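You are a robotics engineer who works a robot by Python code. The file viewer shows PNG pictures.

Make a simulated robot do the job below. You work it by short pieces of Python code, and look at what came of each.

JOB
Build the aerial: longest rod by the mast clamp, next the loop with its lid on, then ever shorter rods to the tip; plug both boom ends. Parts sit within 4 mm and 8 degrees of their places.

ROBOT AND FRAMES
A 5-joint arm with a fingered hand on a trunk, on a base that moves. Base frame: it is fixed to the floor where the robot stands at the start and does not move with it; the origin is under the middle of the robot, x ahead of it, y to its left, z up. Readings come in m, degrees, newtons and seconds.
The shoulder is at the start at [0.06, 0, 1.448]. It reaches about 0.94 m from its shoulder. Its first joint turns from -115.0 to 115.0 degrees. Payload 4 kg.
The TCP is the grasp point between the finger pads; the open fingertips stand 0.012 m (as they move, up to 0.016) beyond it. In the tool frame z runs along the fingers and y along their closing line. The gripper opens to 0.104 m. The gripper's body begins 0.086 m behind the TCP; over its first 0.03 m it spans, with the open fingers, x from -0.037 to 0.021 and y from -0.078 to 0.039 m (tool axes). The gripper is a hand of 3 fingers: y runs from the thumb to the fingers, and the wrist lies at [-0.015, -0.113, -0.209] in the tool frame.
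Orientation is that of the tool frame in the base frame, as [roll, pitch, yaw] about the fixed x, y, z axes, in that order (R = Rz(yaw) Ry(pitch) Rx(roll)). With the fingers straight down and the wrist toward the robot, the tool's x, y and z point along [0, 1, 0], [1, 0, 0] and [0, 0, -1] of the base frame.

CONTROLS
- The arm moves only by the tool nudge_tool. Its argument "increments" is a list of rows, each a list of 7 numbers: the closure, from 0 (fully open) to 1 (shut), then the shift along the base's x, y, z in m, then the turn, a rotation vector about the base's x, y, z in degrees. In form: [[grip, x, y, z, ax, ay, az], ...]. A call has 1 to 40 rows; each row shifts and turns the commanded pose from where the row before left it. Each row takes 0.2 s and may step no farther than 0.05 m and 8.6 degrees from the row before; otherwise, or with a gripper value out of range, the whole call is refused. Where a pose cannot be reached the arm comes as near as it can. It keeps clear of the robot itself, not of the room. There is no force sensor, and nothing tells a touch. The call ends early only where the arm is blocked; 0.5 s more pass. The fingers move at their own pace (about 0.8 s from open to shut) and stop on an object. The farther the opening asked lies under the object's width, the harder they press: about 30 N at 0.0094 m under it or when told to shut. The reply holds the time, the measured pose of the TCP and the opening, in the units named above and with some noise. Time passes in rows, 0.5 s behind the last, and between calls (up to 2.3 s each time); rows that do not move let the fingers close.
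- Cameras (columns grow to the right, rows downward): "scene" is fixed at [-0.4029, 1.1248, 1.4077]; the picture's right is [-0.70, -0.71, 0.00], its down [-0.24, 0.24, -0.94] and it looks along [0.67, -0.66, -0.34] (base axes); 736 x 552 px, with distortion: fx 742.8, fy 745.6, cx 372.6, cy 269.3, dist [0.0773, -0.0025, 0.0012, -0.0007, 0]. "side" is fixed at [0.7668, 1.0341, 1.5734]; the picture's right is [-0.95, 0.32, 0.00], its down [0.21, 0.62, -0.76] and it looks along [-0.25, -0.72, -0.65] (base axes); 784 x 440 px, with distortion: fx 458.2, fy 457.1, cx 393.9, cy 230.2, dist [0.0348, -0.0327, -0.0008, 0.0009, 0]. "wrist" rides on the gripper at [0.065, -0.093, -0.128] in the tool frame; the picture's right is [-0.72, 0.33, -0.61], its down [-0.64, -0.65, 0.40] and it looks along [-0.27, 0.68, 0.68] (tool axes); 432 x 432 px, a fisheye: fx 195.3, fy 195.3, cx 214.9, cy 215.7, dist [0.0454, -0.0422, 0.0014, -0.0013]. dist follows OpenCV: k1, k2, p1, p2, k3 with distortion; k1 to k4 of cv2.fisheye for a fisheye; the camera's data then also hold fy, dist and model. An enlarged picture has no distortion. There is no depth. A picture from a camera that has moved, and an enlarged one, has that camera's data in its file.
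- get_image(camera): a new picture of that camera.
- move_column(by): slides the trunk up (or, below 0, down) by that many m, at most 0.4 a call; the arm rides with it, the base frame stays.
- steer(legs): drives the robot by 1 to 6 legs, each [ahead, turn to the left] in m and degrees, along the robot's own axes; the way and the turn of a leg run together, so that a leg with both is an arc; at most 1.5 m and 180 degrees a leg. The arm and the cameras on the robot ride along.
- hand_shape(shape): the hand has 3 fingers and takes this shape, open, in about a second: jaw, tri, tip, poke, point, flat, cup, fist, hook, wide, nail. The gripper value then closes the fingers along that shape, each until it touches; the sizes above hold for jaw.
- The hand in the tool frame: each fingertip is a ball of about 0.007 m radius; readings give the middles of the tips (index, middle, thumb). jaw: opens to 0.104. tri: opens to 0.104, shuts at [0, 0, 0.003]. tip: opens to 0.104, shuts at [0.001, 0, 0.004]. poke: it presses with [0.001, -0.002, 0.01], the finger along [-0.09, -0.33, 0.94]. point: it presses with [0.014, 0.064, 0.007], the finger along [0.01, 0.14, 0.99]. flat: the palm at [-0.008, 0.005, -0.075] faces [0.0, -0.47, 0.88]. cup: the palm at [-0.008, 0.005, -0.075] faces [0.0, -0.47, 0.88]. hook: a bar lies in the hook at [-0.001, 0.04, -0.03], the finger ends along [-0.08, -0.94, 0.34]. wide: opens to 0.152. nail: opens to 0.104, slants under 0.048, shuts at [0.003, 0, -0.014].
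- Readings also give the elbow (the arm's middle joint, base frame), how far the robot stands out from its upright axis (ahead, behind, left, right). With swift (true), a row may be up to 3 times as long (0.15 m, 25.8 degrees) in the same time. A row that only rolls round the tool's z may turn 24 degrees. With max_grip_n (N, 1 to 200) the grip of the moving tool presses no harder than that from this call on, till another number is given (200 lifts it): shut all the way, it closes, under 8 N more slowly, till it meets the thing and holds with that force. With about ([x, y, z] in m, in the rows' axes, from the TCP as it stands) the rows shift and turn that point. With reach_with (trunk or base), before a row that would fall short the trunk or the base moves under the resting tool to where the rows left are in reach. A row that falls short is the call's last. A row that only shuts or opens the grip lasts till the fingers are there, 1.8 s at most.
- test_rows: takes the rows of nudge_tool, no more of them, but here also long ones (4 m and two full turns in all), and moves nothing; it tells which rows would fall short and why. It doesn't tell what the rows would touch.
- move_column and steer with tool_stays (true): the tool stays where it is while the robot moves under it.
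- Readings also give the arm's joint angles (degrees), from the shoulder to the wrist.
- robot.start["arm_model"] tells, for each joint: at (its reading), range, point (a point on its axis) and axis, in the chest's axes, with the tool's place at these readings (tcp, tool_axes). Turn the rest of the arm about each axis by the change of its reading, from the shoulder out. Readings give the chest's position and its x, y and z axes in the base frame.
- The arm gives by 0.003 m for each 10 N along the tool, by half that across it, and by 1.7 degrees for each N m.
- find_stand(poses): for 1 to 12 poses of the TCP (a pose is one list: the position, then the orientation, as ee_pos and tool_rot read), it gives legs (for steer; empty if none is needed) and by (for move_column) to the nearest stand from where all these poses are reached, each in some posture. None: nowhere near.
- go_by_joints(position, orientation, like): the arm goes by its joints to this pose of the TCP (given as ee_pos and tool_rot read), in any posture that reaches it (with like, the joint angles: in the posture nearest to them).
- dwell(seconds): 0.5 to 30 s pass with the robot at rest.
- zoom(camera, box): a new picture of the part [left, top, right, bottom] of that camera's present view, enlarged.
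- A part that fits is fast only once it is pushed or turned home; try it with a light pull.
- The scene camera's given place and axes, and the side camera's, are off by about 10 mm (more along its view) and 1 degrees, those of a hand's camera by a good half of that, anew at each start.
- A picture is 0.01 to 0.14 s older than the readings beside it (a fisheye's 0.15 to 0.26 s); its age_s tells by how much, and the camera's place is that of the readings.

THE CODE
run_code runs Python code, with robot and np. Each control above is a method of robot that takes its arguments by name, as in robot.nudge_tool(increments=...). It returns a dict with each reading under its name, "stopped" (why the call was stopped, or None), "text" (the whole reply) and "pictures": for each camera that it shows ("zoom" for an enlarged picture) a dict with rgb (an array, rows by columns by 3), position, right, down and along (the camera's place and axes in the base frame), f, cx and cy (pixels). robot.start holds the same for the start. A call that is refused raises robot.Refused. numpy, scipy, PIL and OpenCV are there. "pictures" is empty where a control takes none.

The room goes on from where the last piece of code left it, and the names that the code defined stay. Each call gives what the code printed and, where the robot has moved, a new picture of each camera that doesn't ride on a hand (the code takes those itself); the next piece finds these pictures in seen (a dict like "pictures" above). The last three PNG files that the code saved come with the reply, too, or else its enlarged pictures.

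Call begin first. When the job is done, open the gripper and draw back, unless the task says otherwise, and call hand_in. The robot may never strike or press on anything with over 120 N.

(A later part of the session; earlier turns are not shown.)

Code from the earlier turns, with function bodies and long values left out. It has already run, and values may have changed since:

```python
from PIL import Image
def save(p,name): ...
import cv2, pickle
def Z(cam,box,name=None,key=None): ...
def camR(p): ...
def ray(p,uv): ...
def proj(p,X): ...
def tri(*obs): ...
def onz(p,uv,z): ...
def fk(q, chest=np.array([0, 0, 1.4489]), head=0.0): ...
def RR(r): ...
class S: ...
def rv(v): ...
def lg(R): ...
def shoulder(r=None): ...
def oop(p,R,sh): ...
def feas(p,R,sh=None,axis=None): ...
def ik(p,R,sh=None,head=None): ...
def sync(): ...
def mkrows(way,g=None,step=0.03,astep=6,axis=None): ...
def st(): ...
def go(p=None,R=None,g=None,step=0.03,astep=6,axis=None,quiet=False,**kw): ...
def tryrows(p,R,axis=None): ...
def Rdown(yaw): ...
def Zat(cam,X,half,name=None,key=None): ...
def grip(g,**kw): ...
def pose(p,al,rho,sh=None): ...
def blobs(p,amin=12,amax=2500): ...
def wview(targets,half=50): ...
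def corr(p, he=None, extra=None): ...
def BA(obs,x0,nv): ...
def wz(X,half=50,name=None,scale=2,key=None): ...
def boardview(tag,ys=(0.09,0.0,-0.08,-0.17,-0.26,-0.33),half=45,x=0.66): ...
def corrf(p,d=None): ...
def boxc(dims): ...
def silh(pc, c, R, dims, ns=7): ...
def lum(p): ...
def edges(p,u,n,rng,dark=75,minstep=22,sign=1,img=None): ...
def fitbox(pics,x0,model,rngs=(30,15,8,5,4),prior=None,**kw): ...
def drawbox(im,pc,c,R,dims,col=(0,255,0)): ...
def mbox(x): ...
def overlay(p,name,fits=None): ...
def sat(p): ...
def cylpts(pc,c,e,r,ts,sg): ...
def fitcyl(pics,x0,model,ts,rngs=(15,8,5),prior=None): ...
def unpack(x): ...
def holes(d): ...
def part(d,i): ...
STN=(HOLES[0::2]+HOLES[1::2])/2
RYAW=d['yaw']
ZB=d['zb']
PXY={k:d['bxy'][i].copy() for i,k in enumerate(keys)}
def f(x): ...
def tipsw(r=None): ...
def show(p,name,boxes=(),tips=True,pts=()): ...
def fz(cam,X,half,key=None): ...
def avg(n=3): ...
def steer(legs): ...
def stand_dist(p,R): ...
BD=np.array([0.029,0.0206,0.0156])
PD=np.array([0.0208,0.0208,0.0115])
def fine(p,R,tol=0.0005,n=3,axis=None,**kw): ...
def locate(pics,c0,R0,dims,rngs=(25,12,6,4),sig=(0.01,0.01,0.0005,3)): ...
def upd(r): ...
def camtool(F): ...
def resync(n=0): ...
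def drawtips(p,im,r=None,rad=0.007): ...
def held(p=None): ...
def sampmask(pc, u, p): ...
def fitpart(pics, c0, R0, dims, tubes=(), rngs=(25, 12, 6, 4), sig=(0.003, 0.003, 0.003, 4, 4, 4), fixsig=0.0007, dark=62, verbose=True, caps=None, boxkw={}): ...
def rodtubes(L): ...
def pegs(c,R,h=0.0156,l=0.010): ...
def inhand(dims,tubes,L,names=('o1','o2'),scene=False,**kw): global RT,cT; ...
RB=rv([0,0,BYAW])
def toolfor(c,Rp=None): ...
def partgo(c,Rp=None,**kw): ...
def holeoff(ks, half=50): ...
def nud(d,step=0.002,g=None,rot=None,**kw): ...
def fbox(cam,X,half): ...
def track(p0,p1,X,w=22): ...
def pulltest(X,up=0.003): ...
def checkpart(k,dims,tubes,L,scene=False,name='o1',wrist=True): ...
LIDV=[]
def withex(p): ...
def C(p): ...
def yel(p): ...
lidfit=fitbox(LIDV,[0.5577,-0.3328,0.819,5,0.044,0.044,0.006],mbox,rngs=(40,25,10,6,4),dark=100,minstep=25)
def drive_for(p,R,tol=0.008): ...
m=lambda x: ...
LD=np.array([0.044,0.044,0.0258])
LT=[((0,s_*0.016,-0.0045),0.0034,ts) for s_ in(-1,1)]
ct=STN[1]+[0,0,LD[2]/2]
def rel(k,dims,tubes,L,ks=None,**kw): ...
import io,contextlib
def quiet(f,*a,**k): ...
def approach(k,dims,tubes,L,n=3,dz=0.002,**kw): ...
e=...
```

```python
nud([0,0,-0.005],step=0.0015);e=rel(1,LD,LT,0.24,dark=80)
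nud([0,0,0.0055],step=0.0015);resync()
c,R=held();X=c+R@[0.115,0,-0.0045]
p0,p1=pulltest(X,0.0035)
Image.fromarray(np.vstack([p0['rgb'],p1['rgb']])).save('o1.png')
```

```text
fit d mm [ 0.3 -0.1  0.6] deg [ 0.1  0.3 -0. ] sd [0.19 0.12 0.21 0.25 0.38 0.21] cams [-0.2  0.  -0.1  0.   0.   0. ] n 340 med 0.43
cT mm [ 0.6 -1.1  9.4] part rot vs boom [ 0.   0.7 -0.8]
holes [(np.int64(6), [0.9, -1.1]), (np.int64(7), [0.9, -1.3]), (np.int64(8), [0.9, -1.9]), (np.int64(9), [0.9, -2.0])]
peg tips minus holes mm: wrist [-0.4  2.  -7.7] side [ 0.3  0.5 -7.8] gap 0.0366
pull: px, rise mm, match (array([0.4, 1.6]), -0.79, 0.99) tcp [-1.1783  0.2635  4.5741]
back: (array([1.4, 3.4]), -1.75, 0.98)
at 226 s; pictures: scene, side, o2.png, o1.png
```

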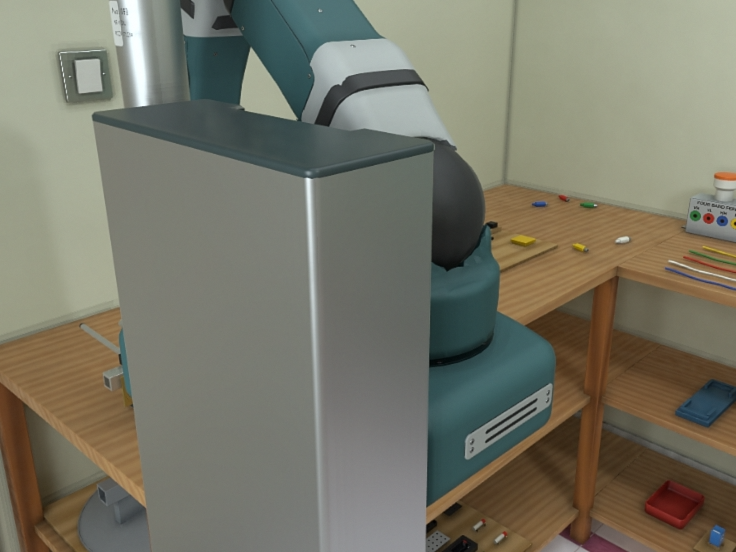

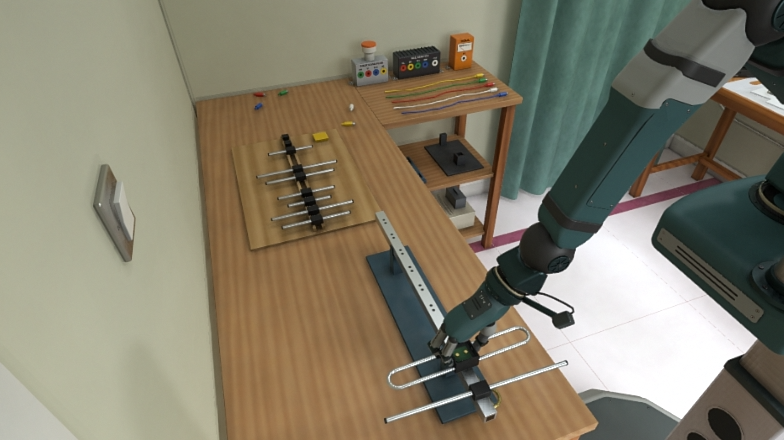

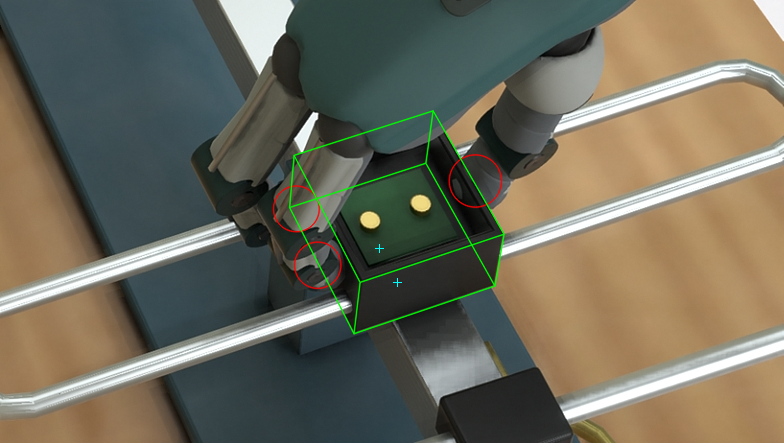

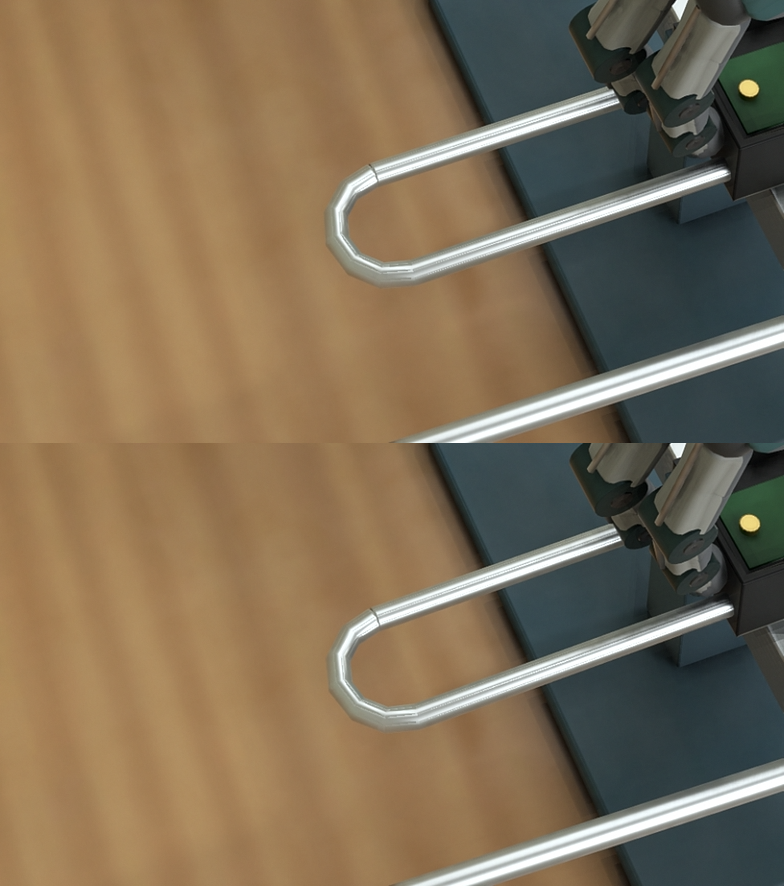

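```python
e=rel(1,LD,LT,0.24,dark=80);print(S.tips)
```

```text
fit d mm [ 0.2 -0.  -1. ] deg [-0.3 -0.4  1.2] sd [0.18 0.11 0.21 0.25 0.39 0.21] cams [-0.1  0.4 -0.3  0.   0.   0. ] n 332 med 0.42
cT mm [ 0.7 -0.9 10.3] part rot vs boom [-0.3  0.5  0.4]
holes [(np.int64(6), [0.1, -1.0]), (np.int64(7), [0.1, -1.1]), (np.int64(8), [0.1, -1.4]), (np.int64(9), [0.1, -1.5])]
peg tips minus holes mm: wrist [ 0.   0.6 -8.3] side [-0.  -0.3 -8.6] gap 0.0363
[[ 0.0086  0.0249  0.0045]
 [-0.0084  0.0251  0.004 ]
 [ 0.0002 -0.0273  0.0026]]
at 227 s; pictures: scene, side, o1.png, o2.png
```

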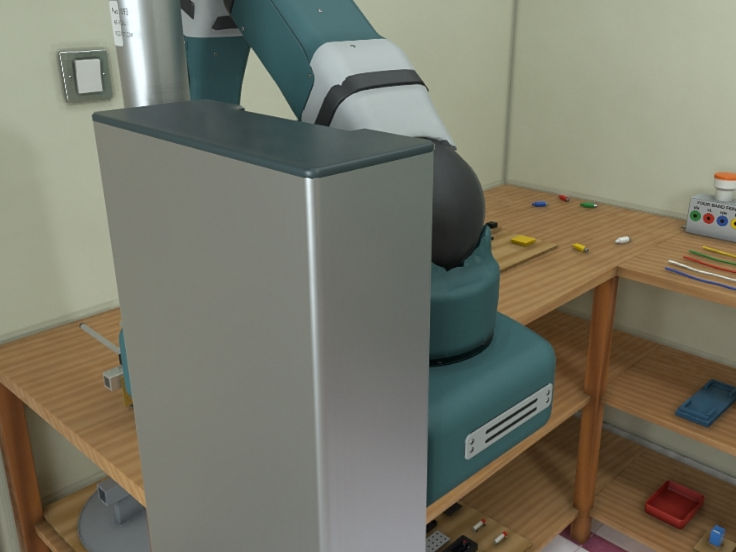

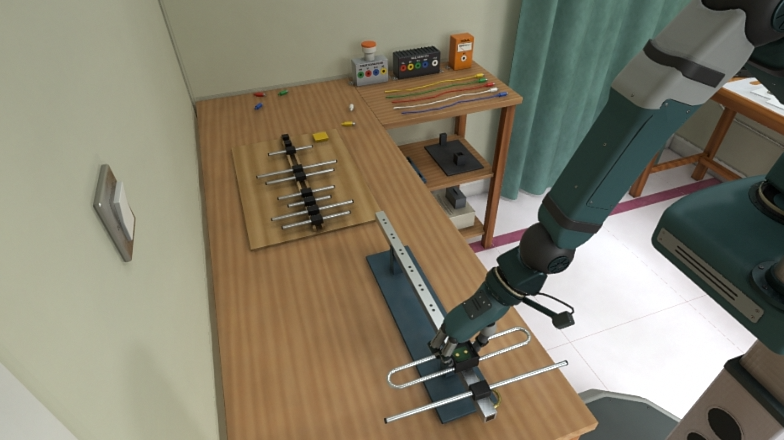

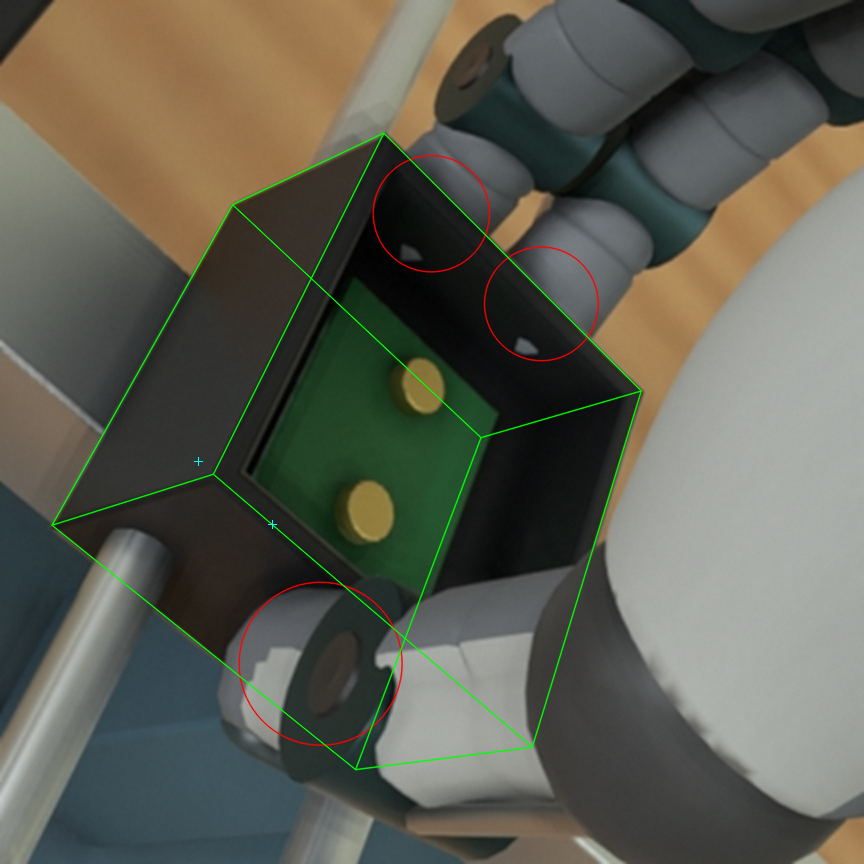

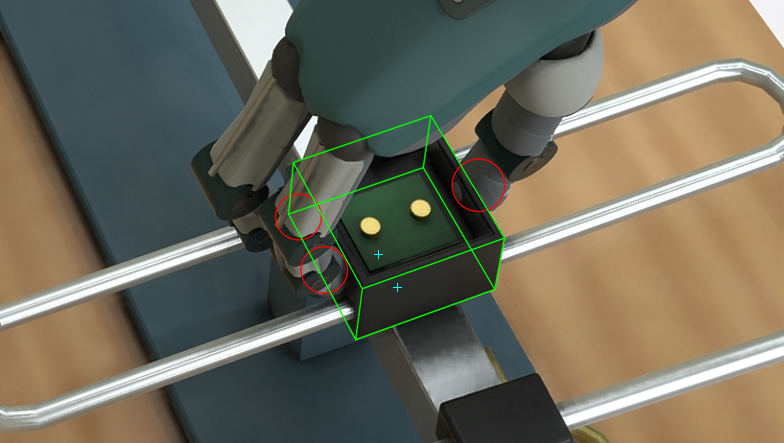

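```python
grip(1.0,max_grip_n=30);resync();c,R=held()
bx_=fbox('side',c,66);pA=Z('side',bx_);Xs=c+R@[0.0,0.008,-0.002]
pa=S.p.copy()
for i in range(3):
    nud([0,0,-0.003],step=0.0015);print('press',i,track(pA,Z('side',bx_),Xs),((np.array(S.r['ee_pos'])-pa)*1000).round(1),S.r['fingertips'])
e=rel(1,LD,LT,0.24,dark=80)
for i in range(4):
    nud([0,0,0.003 if i<3 else 0.002],step=0.0015);print('up',i,track(pA,Z('side',bx_),Xs),((np.array(S.r['ee_pos'])-pa)*1000).round(1))
```

```text
press 0 (array([ 1.3, -0.4]), 0.31, 1.0) [ 0.3 -1.  -0.5] [[0.0086, 0.0249, 0.0045], [-0.0092, 0.0252, 0.0046], [0.001, -0.0266, 0.0031]]
press 1 (array([ 0.6, -0.4]), 0.25, 1.0) [ 0.5 -1.  -1. ] [[0.0086, 0.0249, 0.0045], [-0.0089, 0.0257, 0.0036], [0.0018, -0.0281, 0.0029]]
press 2 (array([ 0.6, -0.4]), 0.25, 1.0) [ 1.2 -1.4 -2.2] [[0.0086, 0.0249, 0.0045], [-0.0089, 0.0257, 0.0036], [0.0002, -0.0278, 0.003]]
fit d mm [-0.5  0.2  1.4] deg [ 0.2  0.2 -1.2] sd [0.21 0.12 0.23 0.25 0.38 0.21] cams [-0.6  0.1  0.1  0.   0.   0. ] n 333 med 0.41
cT mm [ 0.7 -1.4  8.9] part rot vs boom [-0.1  0.5 -0.7]
holes [(np.int64(6), [1.1, -0.7]), (np.int64(7), [1.1, -0.8]), (np.int64(8), [1.2, -1.1]), (np.int64(9), [1.2, -1.2])]
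peg tips minus holes mm: wrist [-0.3  1.1 -8.2] side [ 0.3  0.2 -8.1] gap 0.0339
up 0 (array([ 0.7, -0.4]), 0.26, 1.0) [ 1.1 -1.6 -1.9]
up 1 (array([-0.4, -1.3]), 0.6, 1.0) [ 1.4 -0.5 -1.7]
up 2 (array([-0.4, -1.6]), 0.72, 1.0) [ 1.3 -0.5 -1.3]
up 3 (array([-0.3, -1.4]), 0.67, 1.0) [ 0.7 -1.8 -0.4]
at 233 s; pictures: scene, side, o1.png, o2.png
```

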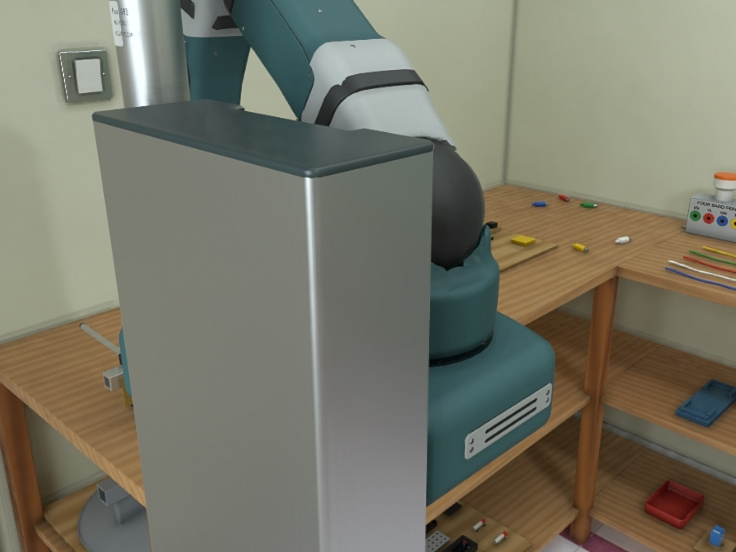

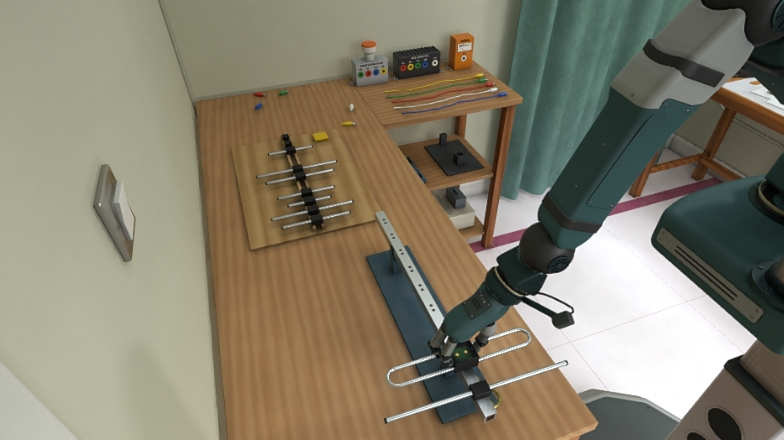

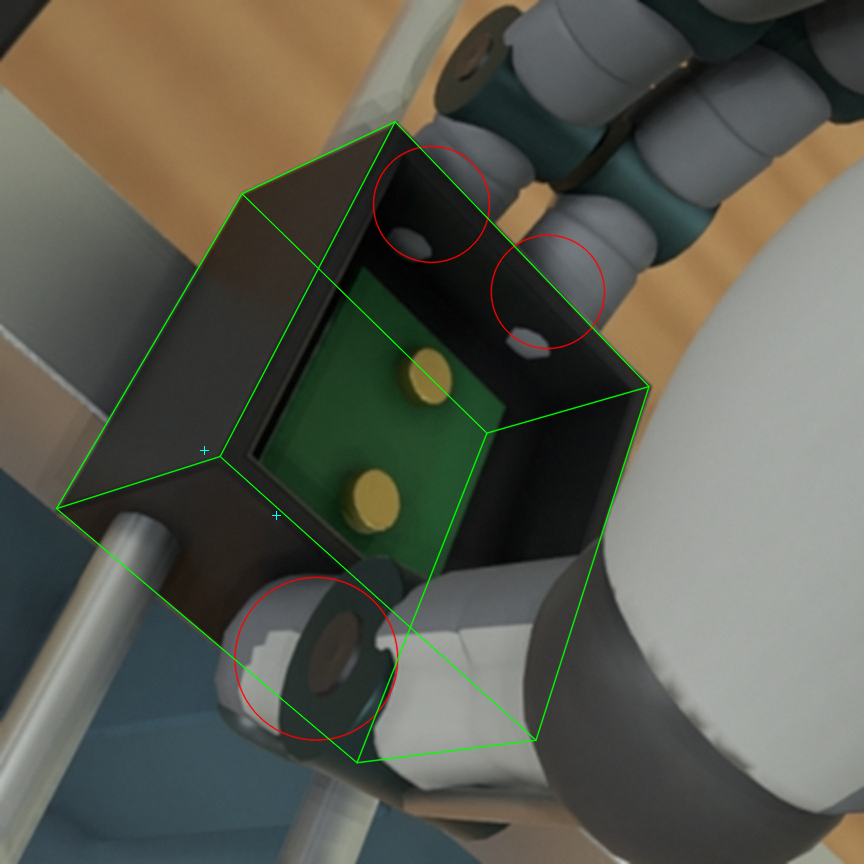

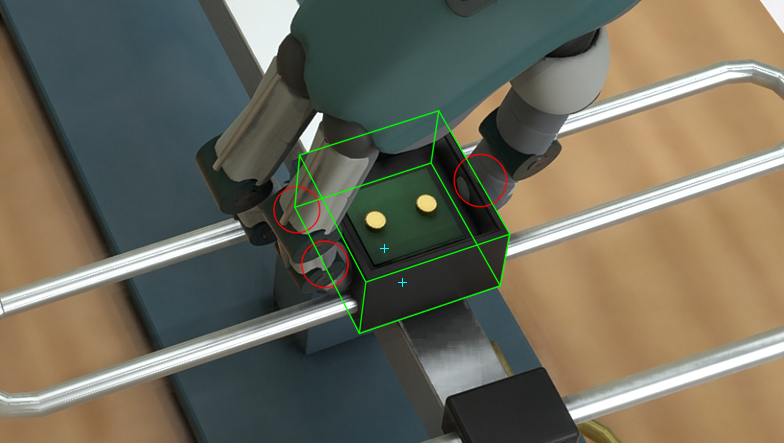

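```python
nud([0,0,-0.009],step=0.0015);nud([0,0,0.006],step=0.0015);print(track(pA,Z('side',bx_),Xs))
grip(0.42);resync();go(S.p+[0,0,0.035],step=0.008,quiet=True);resync()
LOOP=checkpart(1,LD,LT,0.24)
go(S.p+[0,0,0.06],quiet=True)
```

```text
(array([-0.4, -1.3]), 0.6, 1.0)
fit d mm [ 0.9 -1.2 -1.4] deg [-0.5  0.4 -0.8] sd [0.16 0.11 0.22 0.23 0.32 0.16] cams [-0.9  0.4 -0.1  0.   0.   0. ] n 424 med 0.38
sits: off mm [ 0.9 -1.2 -1.4] deg [-0.5  0.4 -0.8]
at 239 s; pictures: scene, side, o1.png
```

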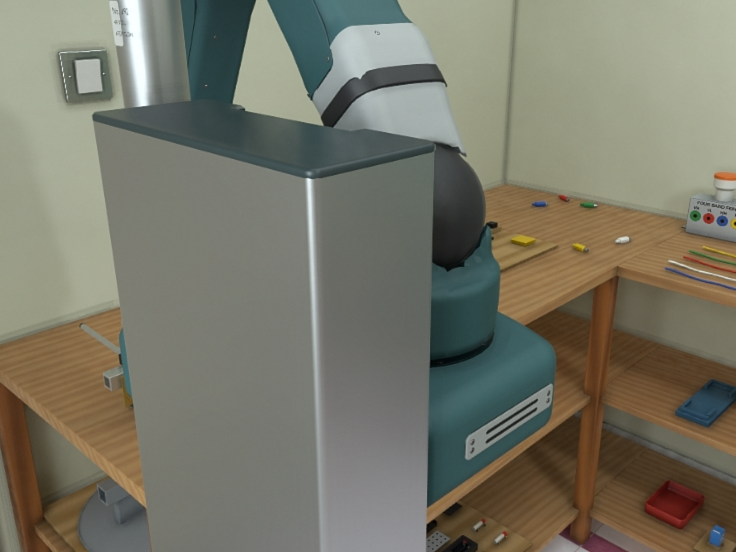

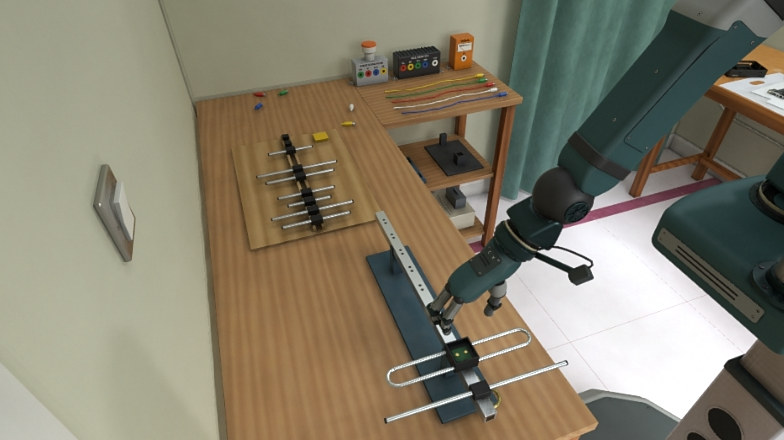

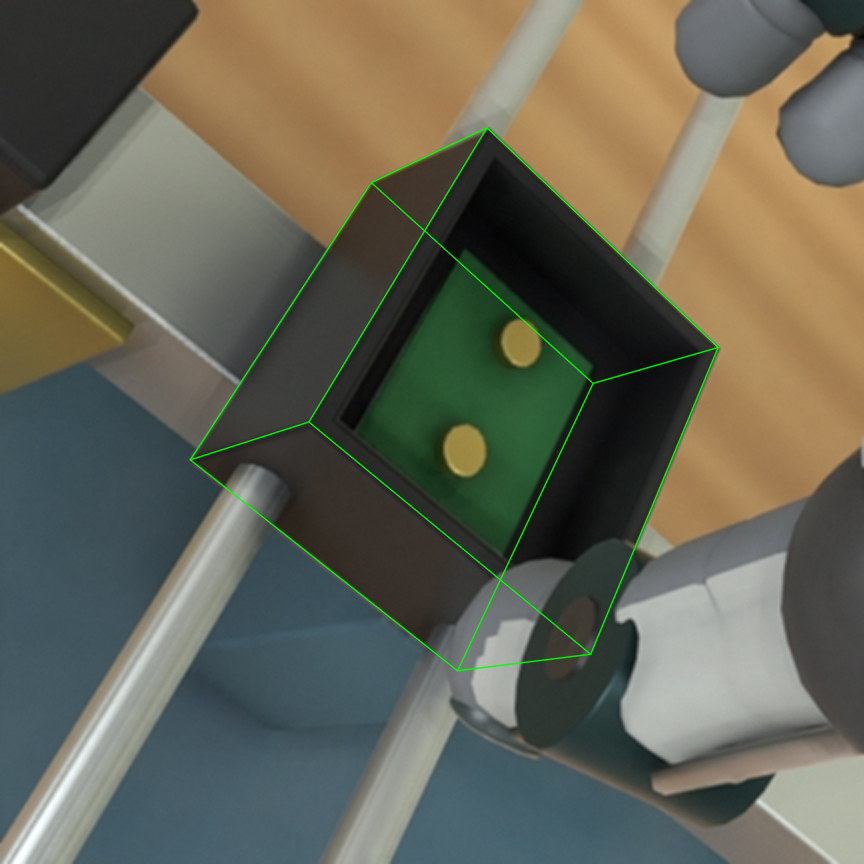

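```python
def yel(p):
    a=np.asarray(p['rgb']).astype(np.float32);return cv2.GaussianBlur(np.clip(255-2.0*(a[...,1]-a[...,2]),0,255),(0,0),1.0)
for z in LIDV:z['L']=yel(z)
lidfit=fitbox(LIDV,lidfit[0],mbox,rngs=(10,6,4),dark=110,minstep=30);print(lidfit)
def drive_to(y1):
    x,y,h=S.r['robot x, y, heading'];t=y-y1;x1=-0.012-0.014*y1
    hm=np.clip(-90+np.degrees((x1-x)/t),-91.5,-87);dh=float(np.clip(hm-h,-3,3))
    steer([[0,dh],[float(t),0]] if abs(dh)>0.6 and abs(t)>0.15 else [[float(t),0]])
drive_to(0.05);drive_to(-0.05)
upd(robot.hand_shape(shape='tip'));S.g=0;resync()
LIDD=np.array([0.044,0.044,0.0058]);cl=np.array([*lidfit[0][:2],0.8162])
R0=Rdown(RYAW);Rl=feas(cl,R0,axis=R0[:,1]);print(lg(Rl@R0.T),ik(cl,Rl))
pg=cl+[0,0,0.0006]-Rl@[0.0008,0,0.0033]
go(pg+[0,0,0.08],Rl,g=0.42,quiet=True);resync();go(pg+[0,0,0.02],Rl);resync();print(S.tips)
a=wz(cl,55);a['L']=yel(a);b=fz('scene',cl,62);b['L']=yel(b);b2=fz('side',cl,66);b2['L']=yel(b2)
c,R=fitpart([a,b,b2],cl,rv([0,0,RYAW]),LIDD,dark=110,sig=(.003,.003,.002,.1,.1,3));print(c)
show(a,'o1',[(c,R,LIDD)]);show(b,'o2',[(c+S.fitx[9:],R,LIDD)])
```

```text
(array([ 0.5567, -0.3303,  0.8204,  0.9121,  0.0442,  0.0438,  0.0016]), 3, 0.35246949375490894, 168)
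base [-0.014, 0.0411, -89.5] tcp [ 0.5248 -0.0663  1.0072]
base [-0.0103, -0.0472, -89.5] tcp [ 0.5263 -0.1576  1.0072]
[-17.9395  -0.3033  -0.    ] (array([-68.2,  65.1,  94.2, -19.9, -28.3]), 0.0, 0.527)
t 250.4 pos [0.558, -0.3304, 0.8403] err mm [ 1.3 -0.4  0.1] rot err [-0.1  0.2  0.1] gap 0.0589 q [-68.2, 61.5, 0.0, 96.1, 0.0, -18.1, -28.4] base [-0.0103, -0.0471, -89.5] chest z 1.2299
[[ 0.      0.0361  0.0041]
 [-0.0092 -0.0033 -0.047 ]
 [-0.0001 -0.0376  0.002 ]]
Traceback (most recent call last):
  File "code51", line 17, in <module>
    c,R=fitpart([a,b,b2],cl,rv([0,0,RYAW]),LIDD,dark=110,sig=(.003,.003,.002,.1,.1,3));print(c)
        ~~~~~~~^^^^^^^^^^^^^^^^^^^^^^^^^^^^^^^^^^^^^^^^^^^^^^^^^^^^^^^^^^^^^^^^^^^^^^^
  File "code29", line 38, in fitpart
    s=least_squares(f,x,x_scale=np.r_[[1e-3]*3,[1]*3,[1e-3]*6]);x=s.x
  File "code29", line 36, in f
    res=np.concatenate(res)/max(1.5,rng0/4);res=np.sign(res)*np.sqrt(np.log1p(res**2))
        ~~~~~~~~~~~~~~^^^^^
ValueError: need at least one array to concatenate
at 251 s; pictures: scene, side, 824_zoom.png, 825_zoom.png, 826_zoom.png
```

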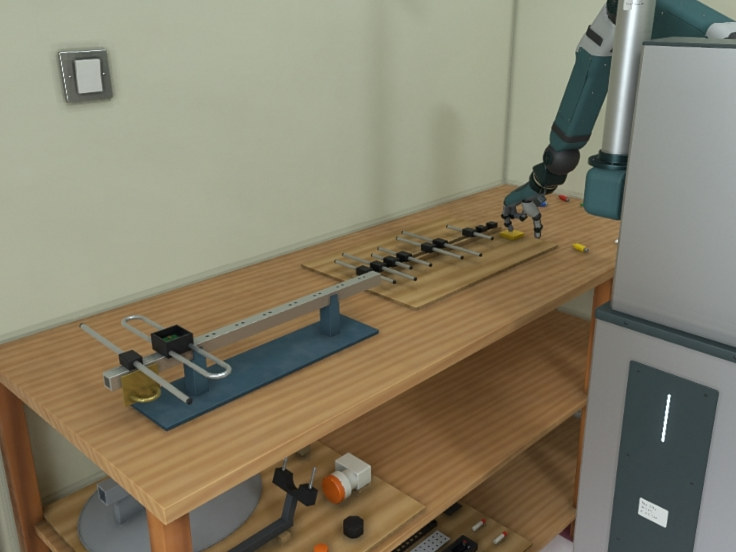

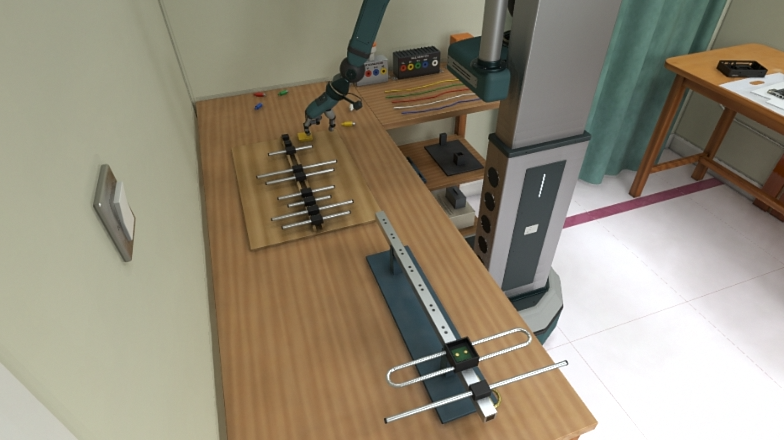

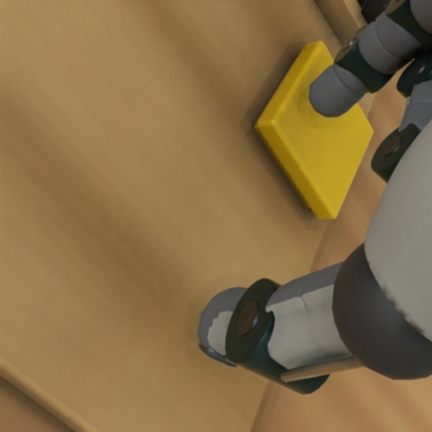

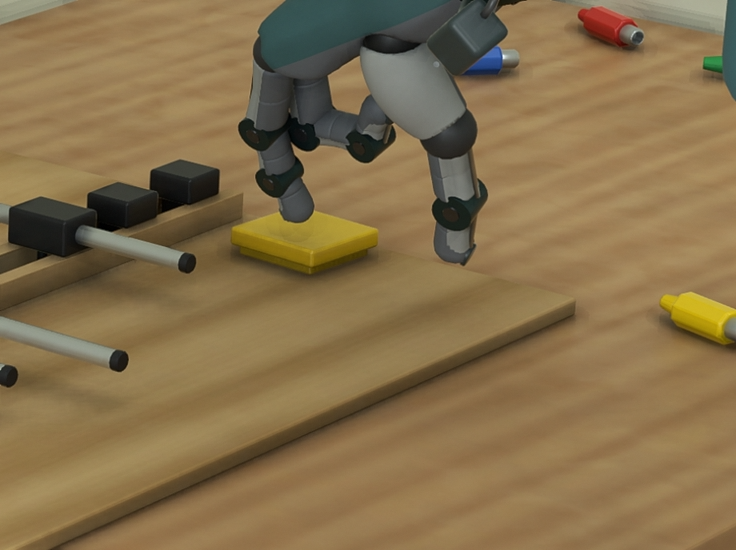

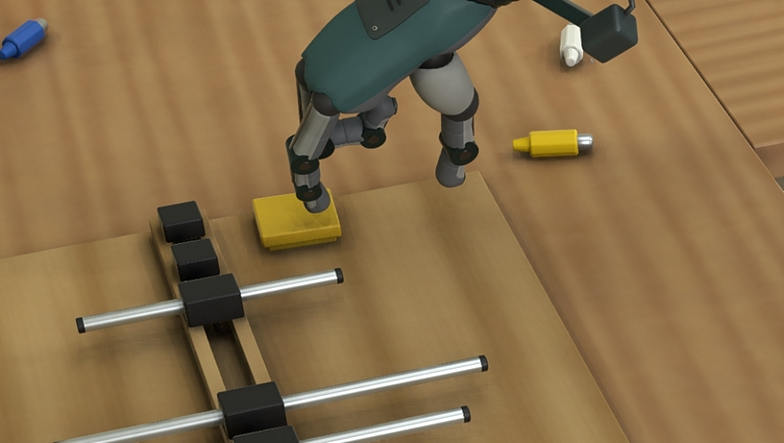

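```python
for r in S.log[-14:]:print(r['clock'],r['ee_pos'],r['shape'],r['finger_gap'],r['stopped'],r['chest position'])
c1,e_=tri((C(b),(305,230)),(C(b2),(295,211)));print(c1,e_)
c,R=fitpart([a,b,b2],np.array([c1[0],c1[1],0.8168]),rv([0,0,RYAW]),LIDD,dark=110,sig=(.005,.005,.002,.1,.1,10),rngs=(40,25,12,6,4));print(c,lg(R))
bxs=[(np.array([*PXY[k],ZB+dm[2]/2]),rv([0,0,RYAW]),dm) for k,dm in ((7,BD),(6,BD),('p0',PD),('p1',PD))]
show(a,'o1',[(c,R,LIDD)]);show(b,'o2',[(c+S.fitx[9:],R,LIDD)]+bxs);show(b2,'o3',[(c+S.fitx[6:9],R,LIDD)]+bxs)
```

```text
236.5 [0.5183, 0.6375, 0.9136] tri 0.0613 None [-0.016, 0.756, 1.2284]
237.8 [0.518, 0.6394, 0.9486] tri 0.061 None [-0.0162, 0.7561, 1.2284]
238.3 [0.5184, 0.6393, 0.9484] tri 0.061 None [-0.016, 0.7561, 1.2284]
239.1 [0.5164, 0.6389, 1.0081] tri 0.0613 None [-0.0162, 0.7561, 1.2284]
243.4 [0.5253, -0.0654, 1.0074] tri 0.0613 None [-0.0099, 0.0455, 1.2292]
243.9 [0.5249, -0.0665, 1.0074] tri 0.0613 None [-0.0097, 0.0448, 1.229]
245.3 [0.5256, -0.159, 1.0075] tri 0.0613 None [-0.0083, -0.0475, 1.2295]
245.8 [0.5258, -0.1581, 1.0073] tri 0.0613 None [-0.009, -0.0466, 1.2298]
246.7 [0.5258, -0.1581, 1.0073] tip 0.1039 None [-0.009, -0.0467, 1.2298]
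247.2 [0.5259, -0.1581, 1.0073] tip 0.1039 None [-0.009, -0.0467, 1.2298]
249.1 [0.5565, -0.3292, 0.8993] tip 0.0587 None [-0.009, -0.0466, 1.2298]
249.6 [0.5562, -0.3293, 0.8995] tip 0.0589 None [-0.0091, -0.0466, 1.2298]
250.4 [0.558, -0.3304, 0.8403] tip 0.0589 None [-0.0089, -0.0467, 1.2299]
251.0 [0.558, -0.33, 0.8406] tip 0.0589 None [-0.009, -0.0467, 1.2298]
[ 0.605  -0.3548  0.8189] 0.0007406427610590606
fit d mm [-0.4  3.3 -0.4] deg [ 0.  -0.  -4.6] sd [0.36 0.35 0.36 0.09 0.1  0.46] cams [ 0.1 -0.2  0.3 -0.6 -0.6  0.4] n 113 med 0.18
[ 0.6046 -0.3516  0.8164] [ 0.0008 -0.0102 -3.5844]
at 251 s; pictures: o1.png, o2.png, o3.png
```

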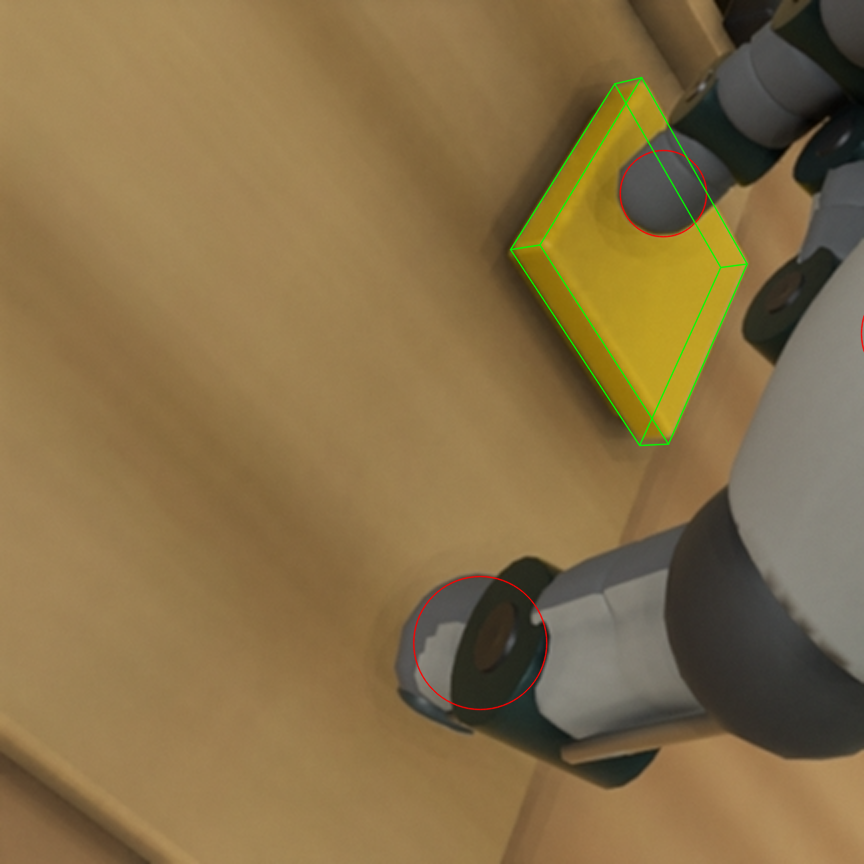

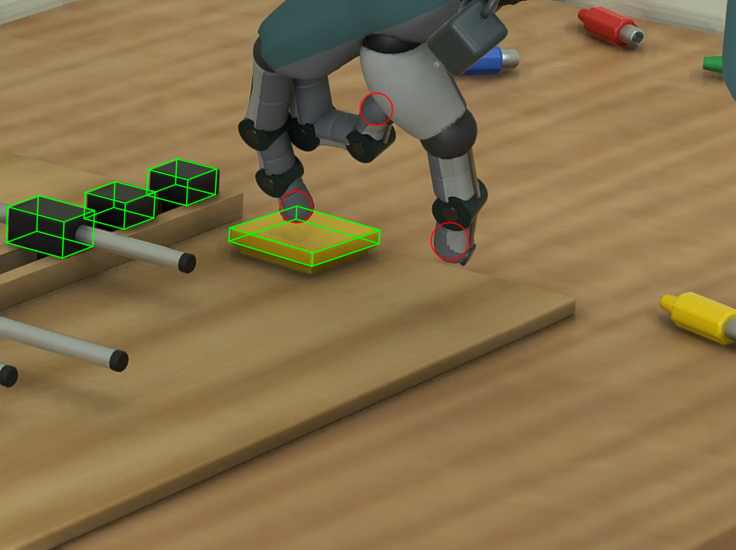

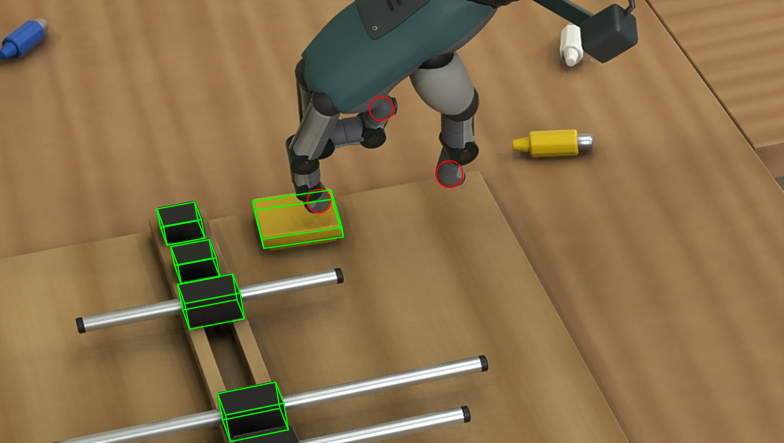

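```python
def lidpics(c,scene=True):
    ps=[wz(c,55),fz('side',c,66)]+([fz('scene',c,62)] if scene else [])
    for p_ in ps:p_['L']=yel(p_)
    return ps
cl=np.array([c[0],c[1],0.8163]);Rlid=rv([0,0,lg(R)[2]])
R0=Rlid@Rdown(0);Rl=feas(cl,R0,axis=R0[:,1]);print(lg(Rl@R0.T),ik(cl,Rl))
pg=cl+[-0.001,0,0.0006]-Rl@[0.0008,0,0.0033]
go(S.p+[0,0,0.025],quiet=True);go(pg+[0,0,0.04],Rl,g=0.5,step=0.015,quiet=True);resync();go(pg+[0,0,0.014],Rl,step=0.008);resync();print(S.tips)
ps=lidpics(cl);c,R=fitpart(ps,cl,Rlid,LIDD,dark=110,sig=(.003,.003,.001,.1,.1,3));print(c,lg(R))
show(ps[0],'o1',[(c,R,LIDD)]);show(ps[2],'o2',[(c+S.fitx[9:],R,LIDD)]+bxs);show(ps[1],'o3',[(c+S.fitx[6:9],R,LIDD)]+bxs)
```

```text
[-14.3173   0.8968  -0.    ] (array([-67.7,  69.9,  80.2,  -9.4, -23. ]), 0.0, 0.579)
t 254.7 pos [0.6045, -0.3526, 0.8335] err mm [ 0.9 -1.1 -0.8] rot err [ 0.3 -0.  -0.1] gap 0.0517 q [-67.6, 67.1, 0.0, 82.3, 0.0, -8.7, -22.8] base [-0.0103, -0.0471, -89.5] chest z 1.2298
[[ 0.0003  0.0339  0.0038]
 [-0.0092 -0.0033 -0.047 ]
 [-0.0002 -0.0339  0.003 ]]
fit d mm [ 0.9 -1.1 -0.7] deg [-0.   0.  -0.2] sd [0.28 0.25 0.31 0.1  0.1  0.4 ] cams [-0.4 -0.1  0.3 -0.7 -0.8  0.7] n 119 med 0.23
[ 0.6055 -0.3527  0.8156] [-0.0136  0.0387 -3.8183]
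at 255 s; pictures: scene, side, o1.png, o2.png, o3.png
```

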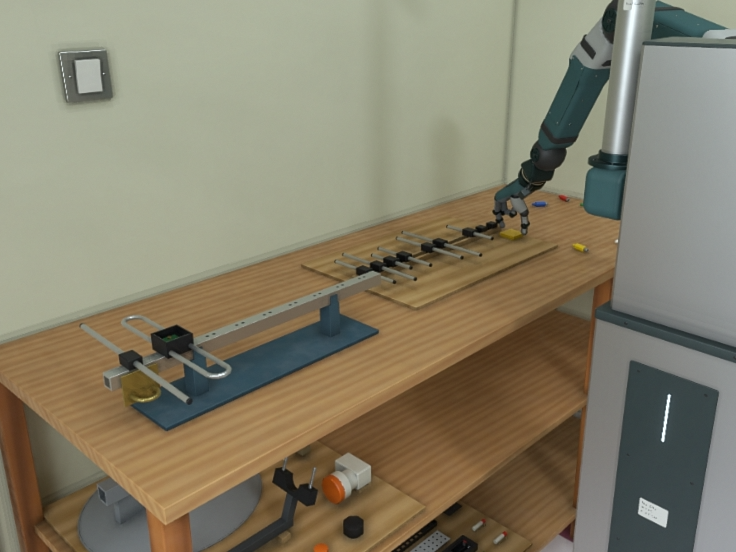

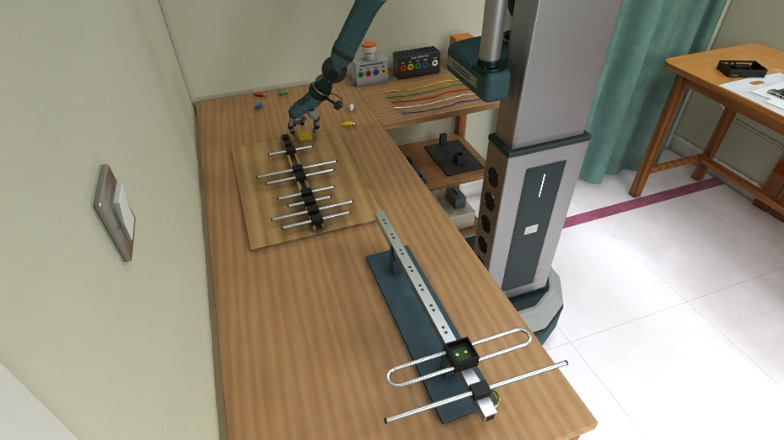

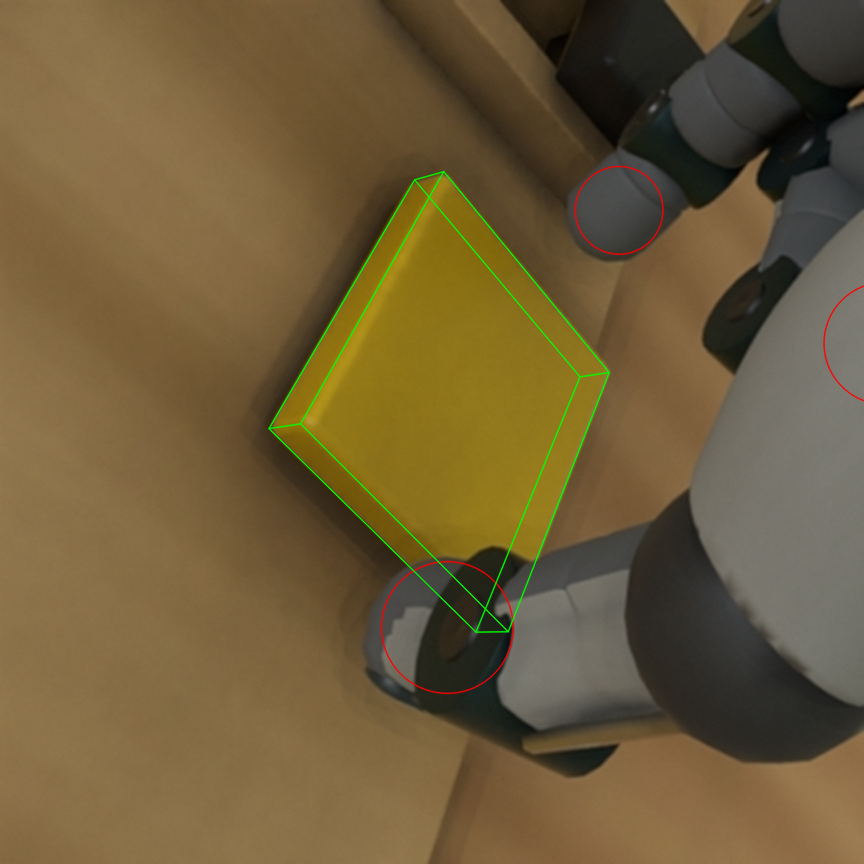

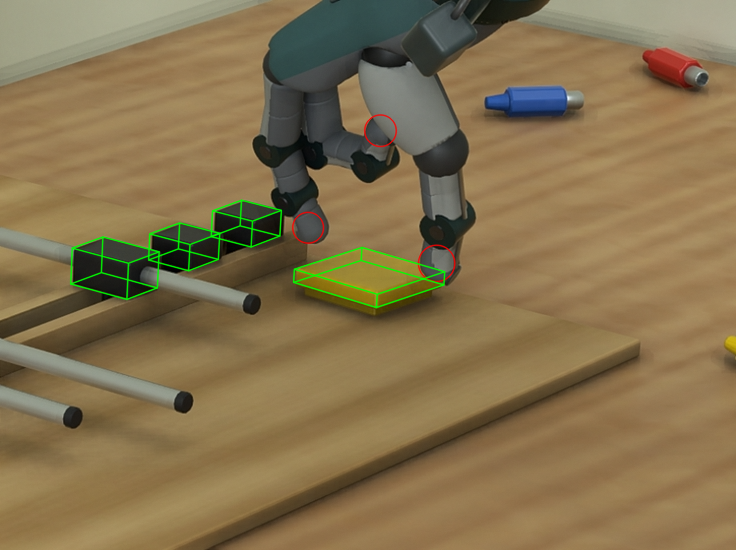

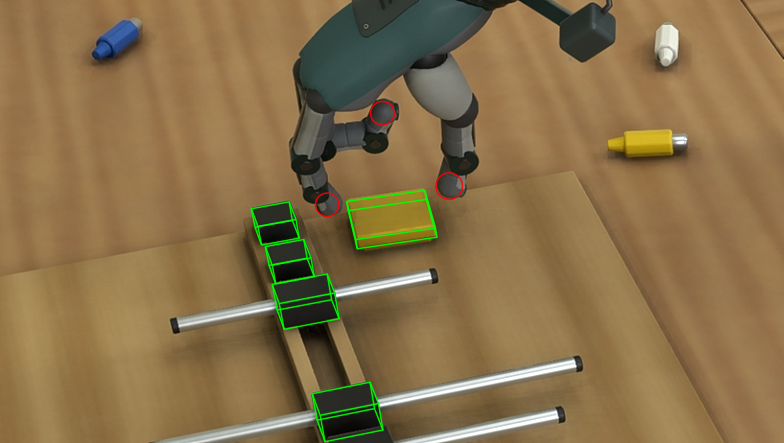

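```python
cl=np.array([0.605,-0.3521,0.8162]);Rlid=R
nud([-0.0008,0,-0.013],step=0.004);resync();print(tipsw()[[0,2]])
r=grip(1.0,max_grip_n=6);resync();print(r['finger_gap'],tipsw()[[0,2]])
ps=lidpics(cl);show(ps[2],'o3',[(cl,R,LIDD)])
r=grip(1.0,max_grip_n=12);resync();print(r['finger_gap'],S.tips[[0,2]])
cT=S.mR.T@(cl-S.m);RT=S.mR.T@Rlid
nud([0,0,0.012],step=0.004);go(S.p+[-0.005,0,0.04],step=0.015,quiet=True)
def lidhand(scene=True,**kw):
    global cT,RT
    resync();c,R=held();ps=lidpics(c,scene);c,R=held(ps[0])
    c,R=fitpart(ps,c,R,LIDD,dark=110,**kw);pt,Rt=camtool(ps[0]);cT=Rt.T@(c-pt);RT=Rt.T@R
    print('cT',(cT*1000).round(1),'rot vs boom',lg(R@RB.T).round(1),'gap',S.r['finger_gap'])
    show(ps[0],'o1',[(c,R,LIDD)]);show(ps[-1],'o2',[(c+(S.fitx[9:] if scene else S.fitx[6:9]),R,LIDD)]);return c,R
lidhand();
```

```text
[[ 0.6363 -0.354   0.8184]
 [ 0.5686 -0.3497  0.8192]]
0.0382 [[ 0.6289 -0.3537  0.8178]
 [ 0.5751 -0.3505  0.8194]]
0.0361 [[ 0.0003  0.0264  0.0044]
 [ 0.0003 -0.0274  0.0027]]
fit d mm [-2.5 -1.6 -0.5] deg [-4.4  2.1 -0. ] sd [0.45 0.43 0.57 0.49 0.52 0.51] cams [-0.5  0.2 -0.2  0.3  0.4 -0.4] n 84 med 0.31
cT [-0.7 -0.2  6.5] rot vs boom [-4.6  2.  -4.9] gap 0.0359
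at 263 s; pictures: scene, side, o3.png, o1.png, o2.png
```

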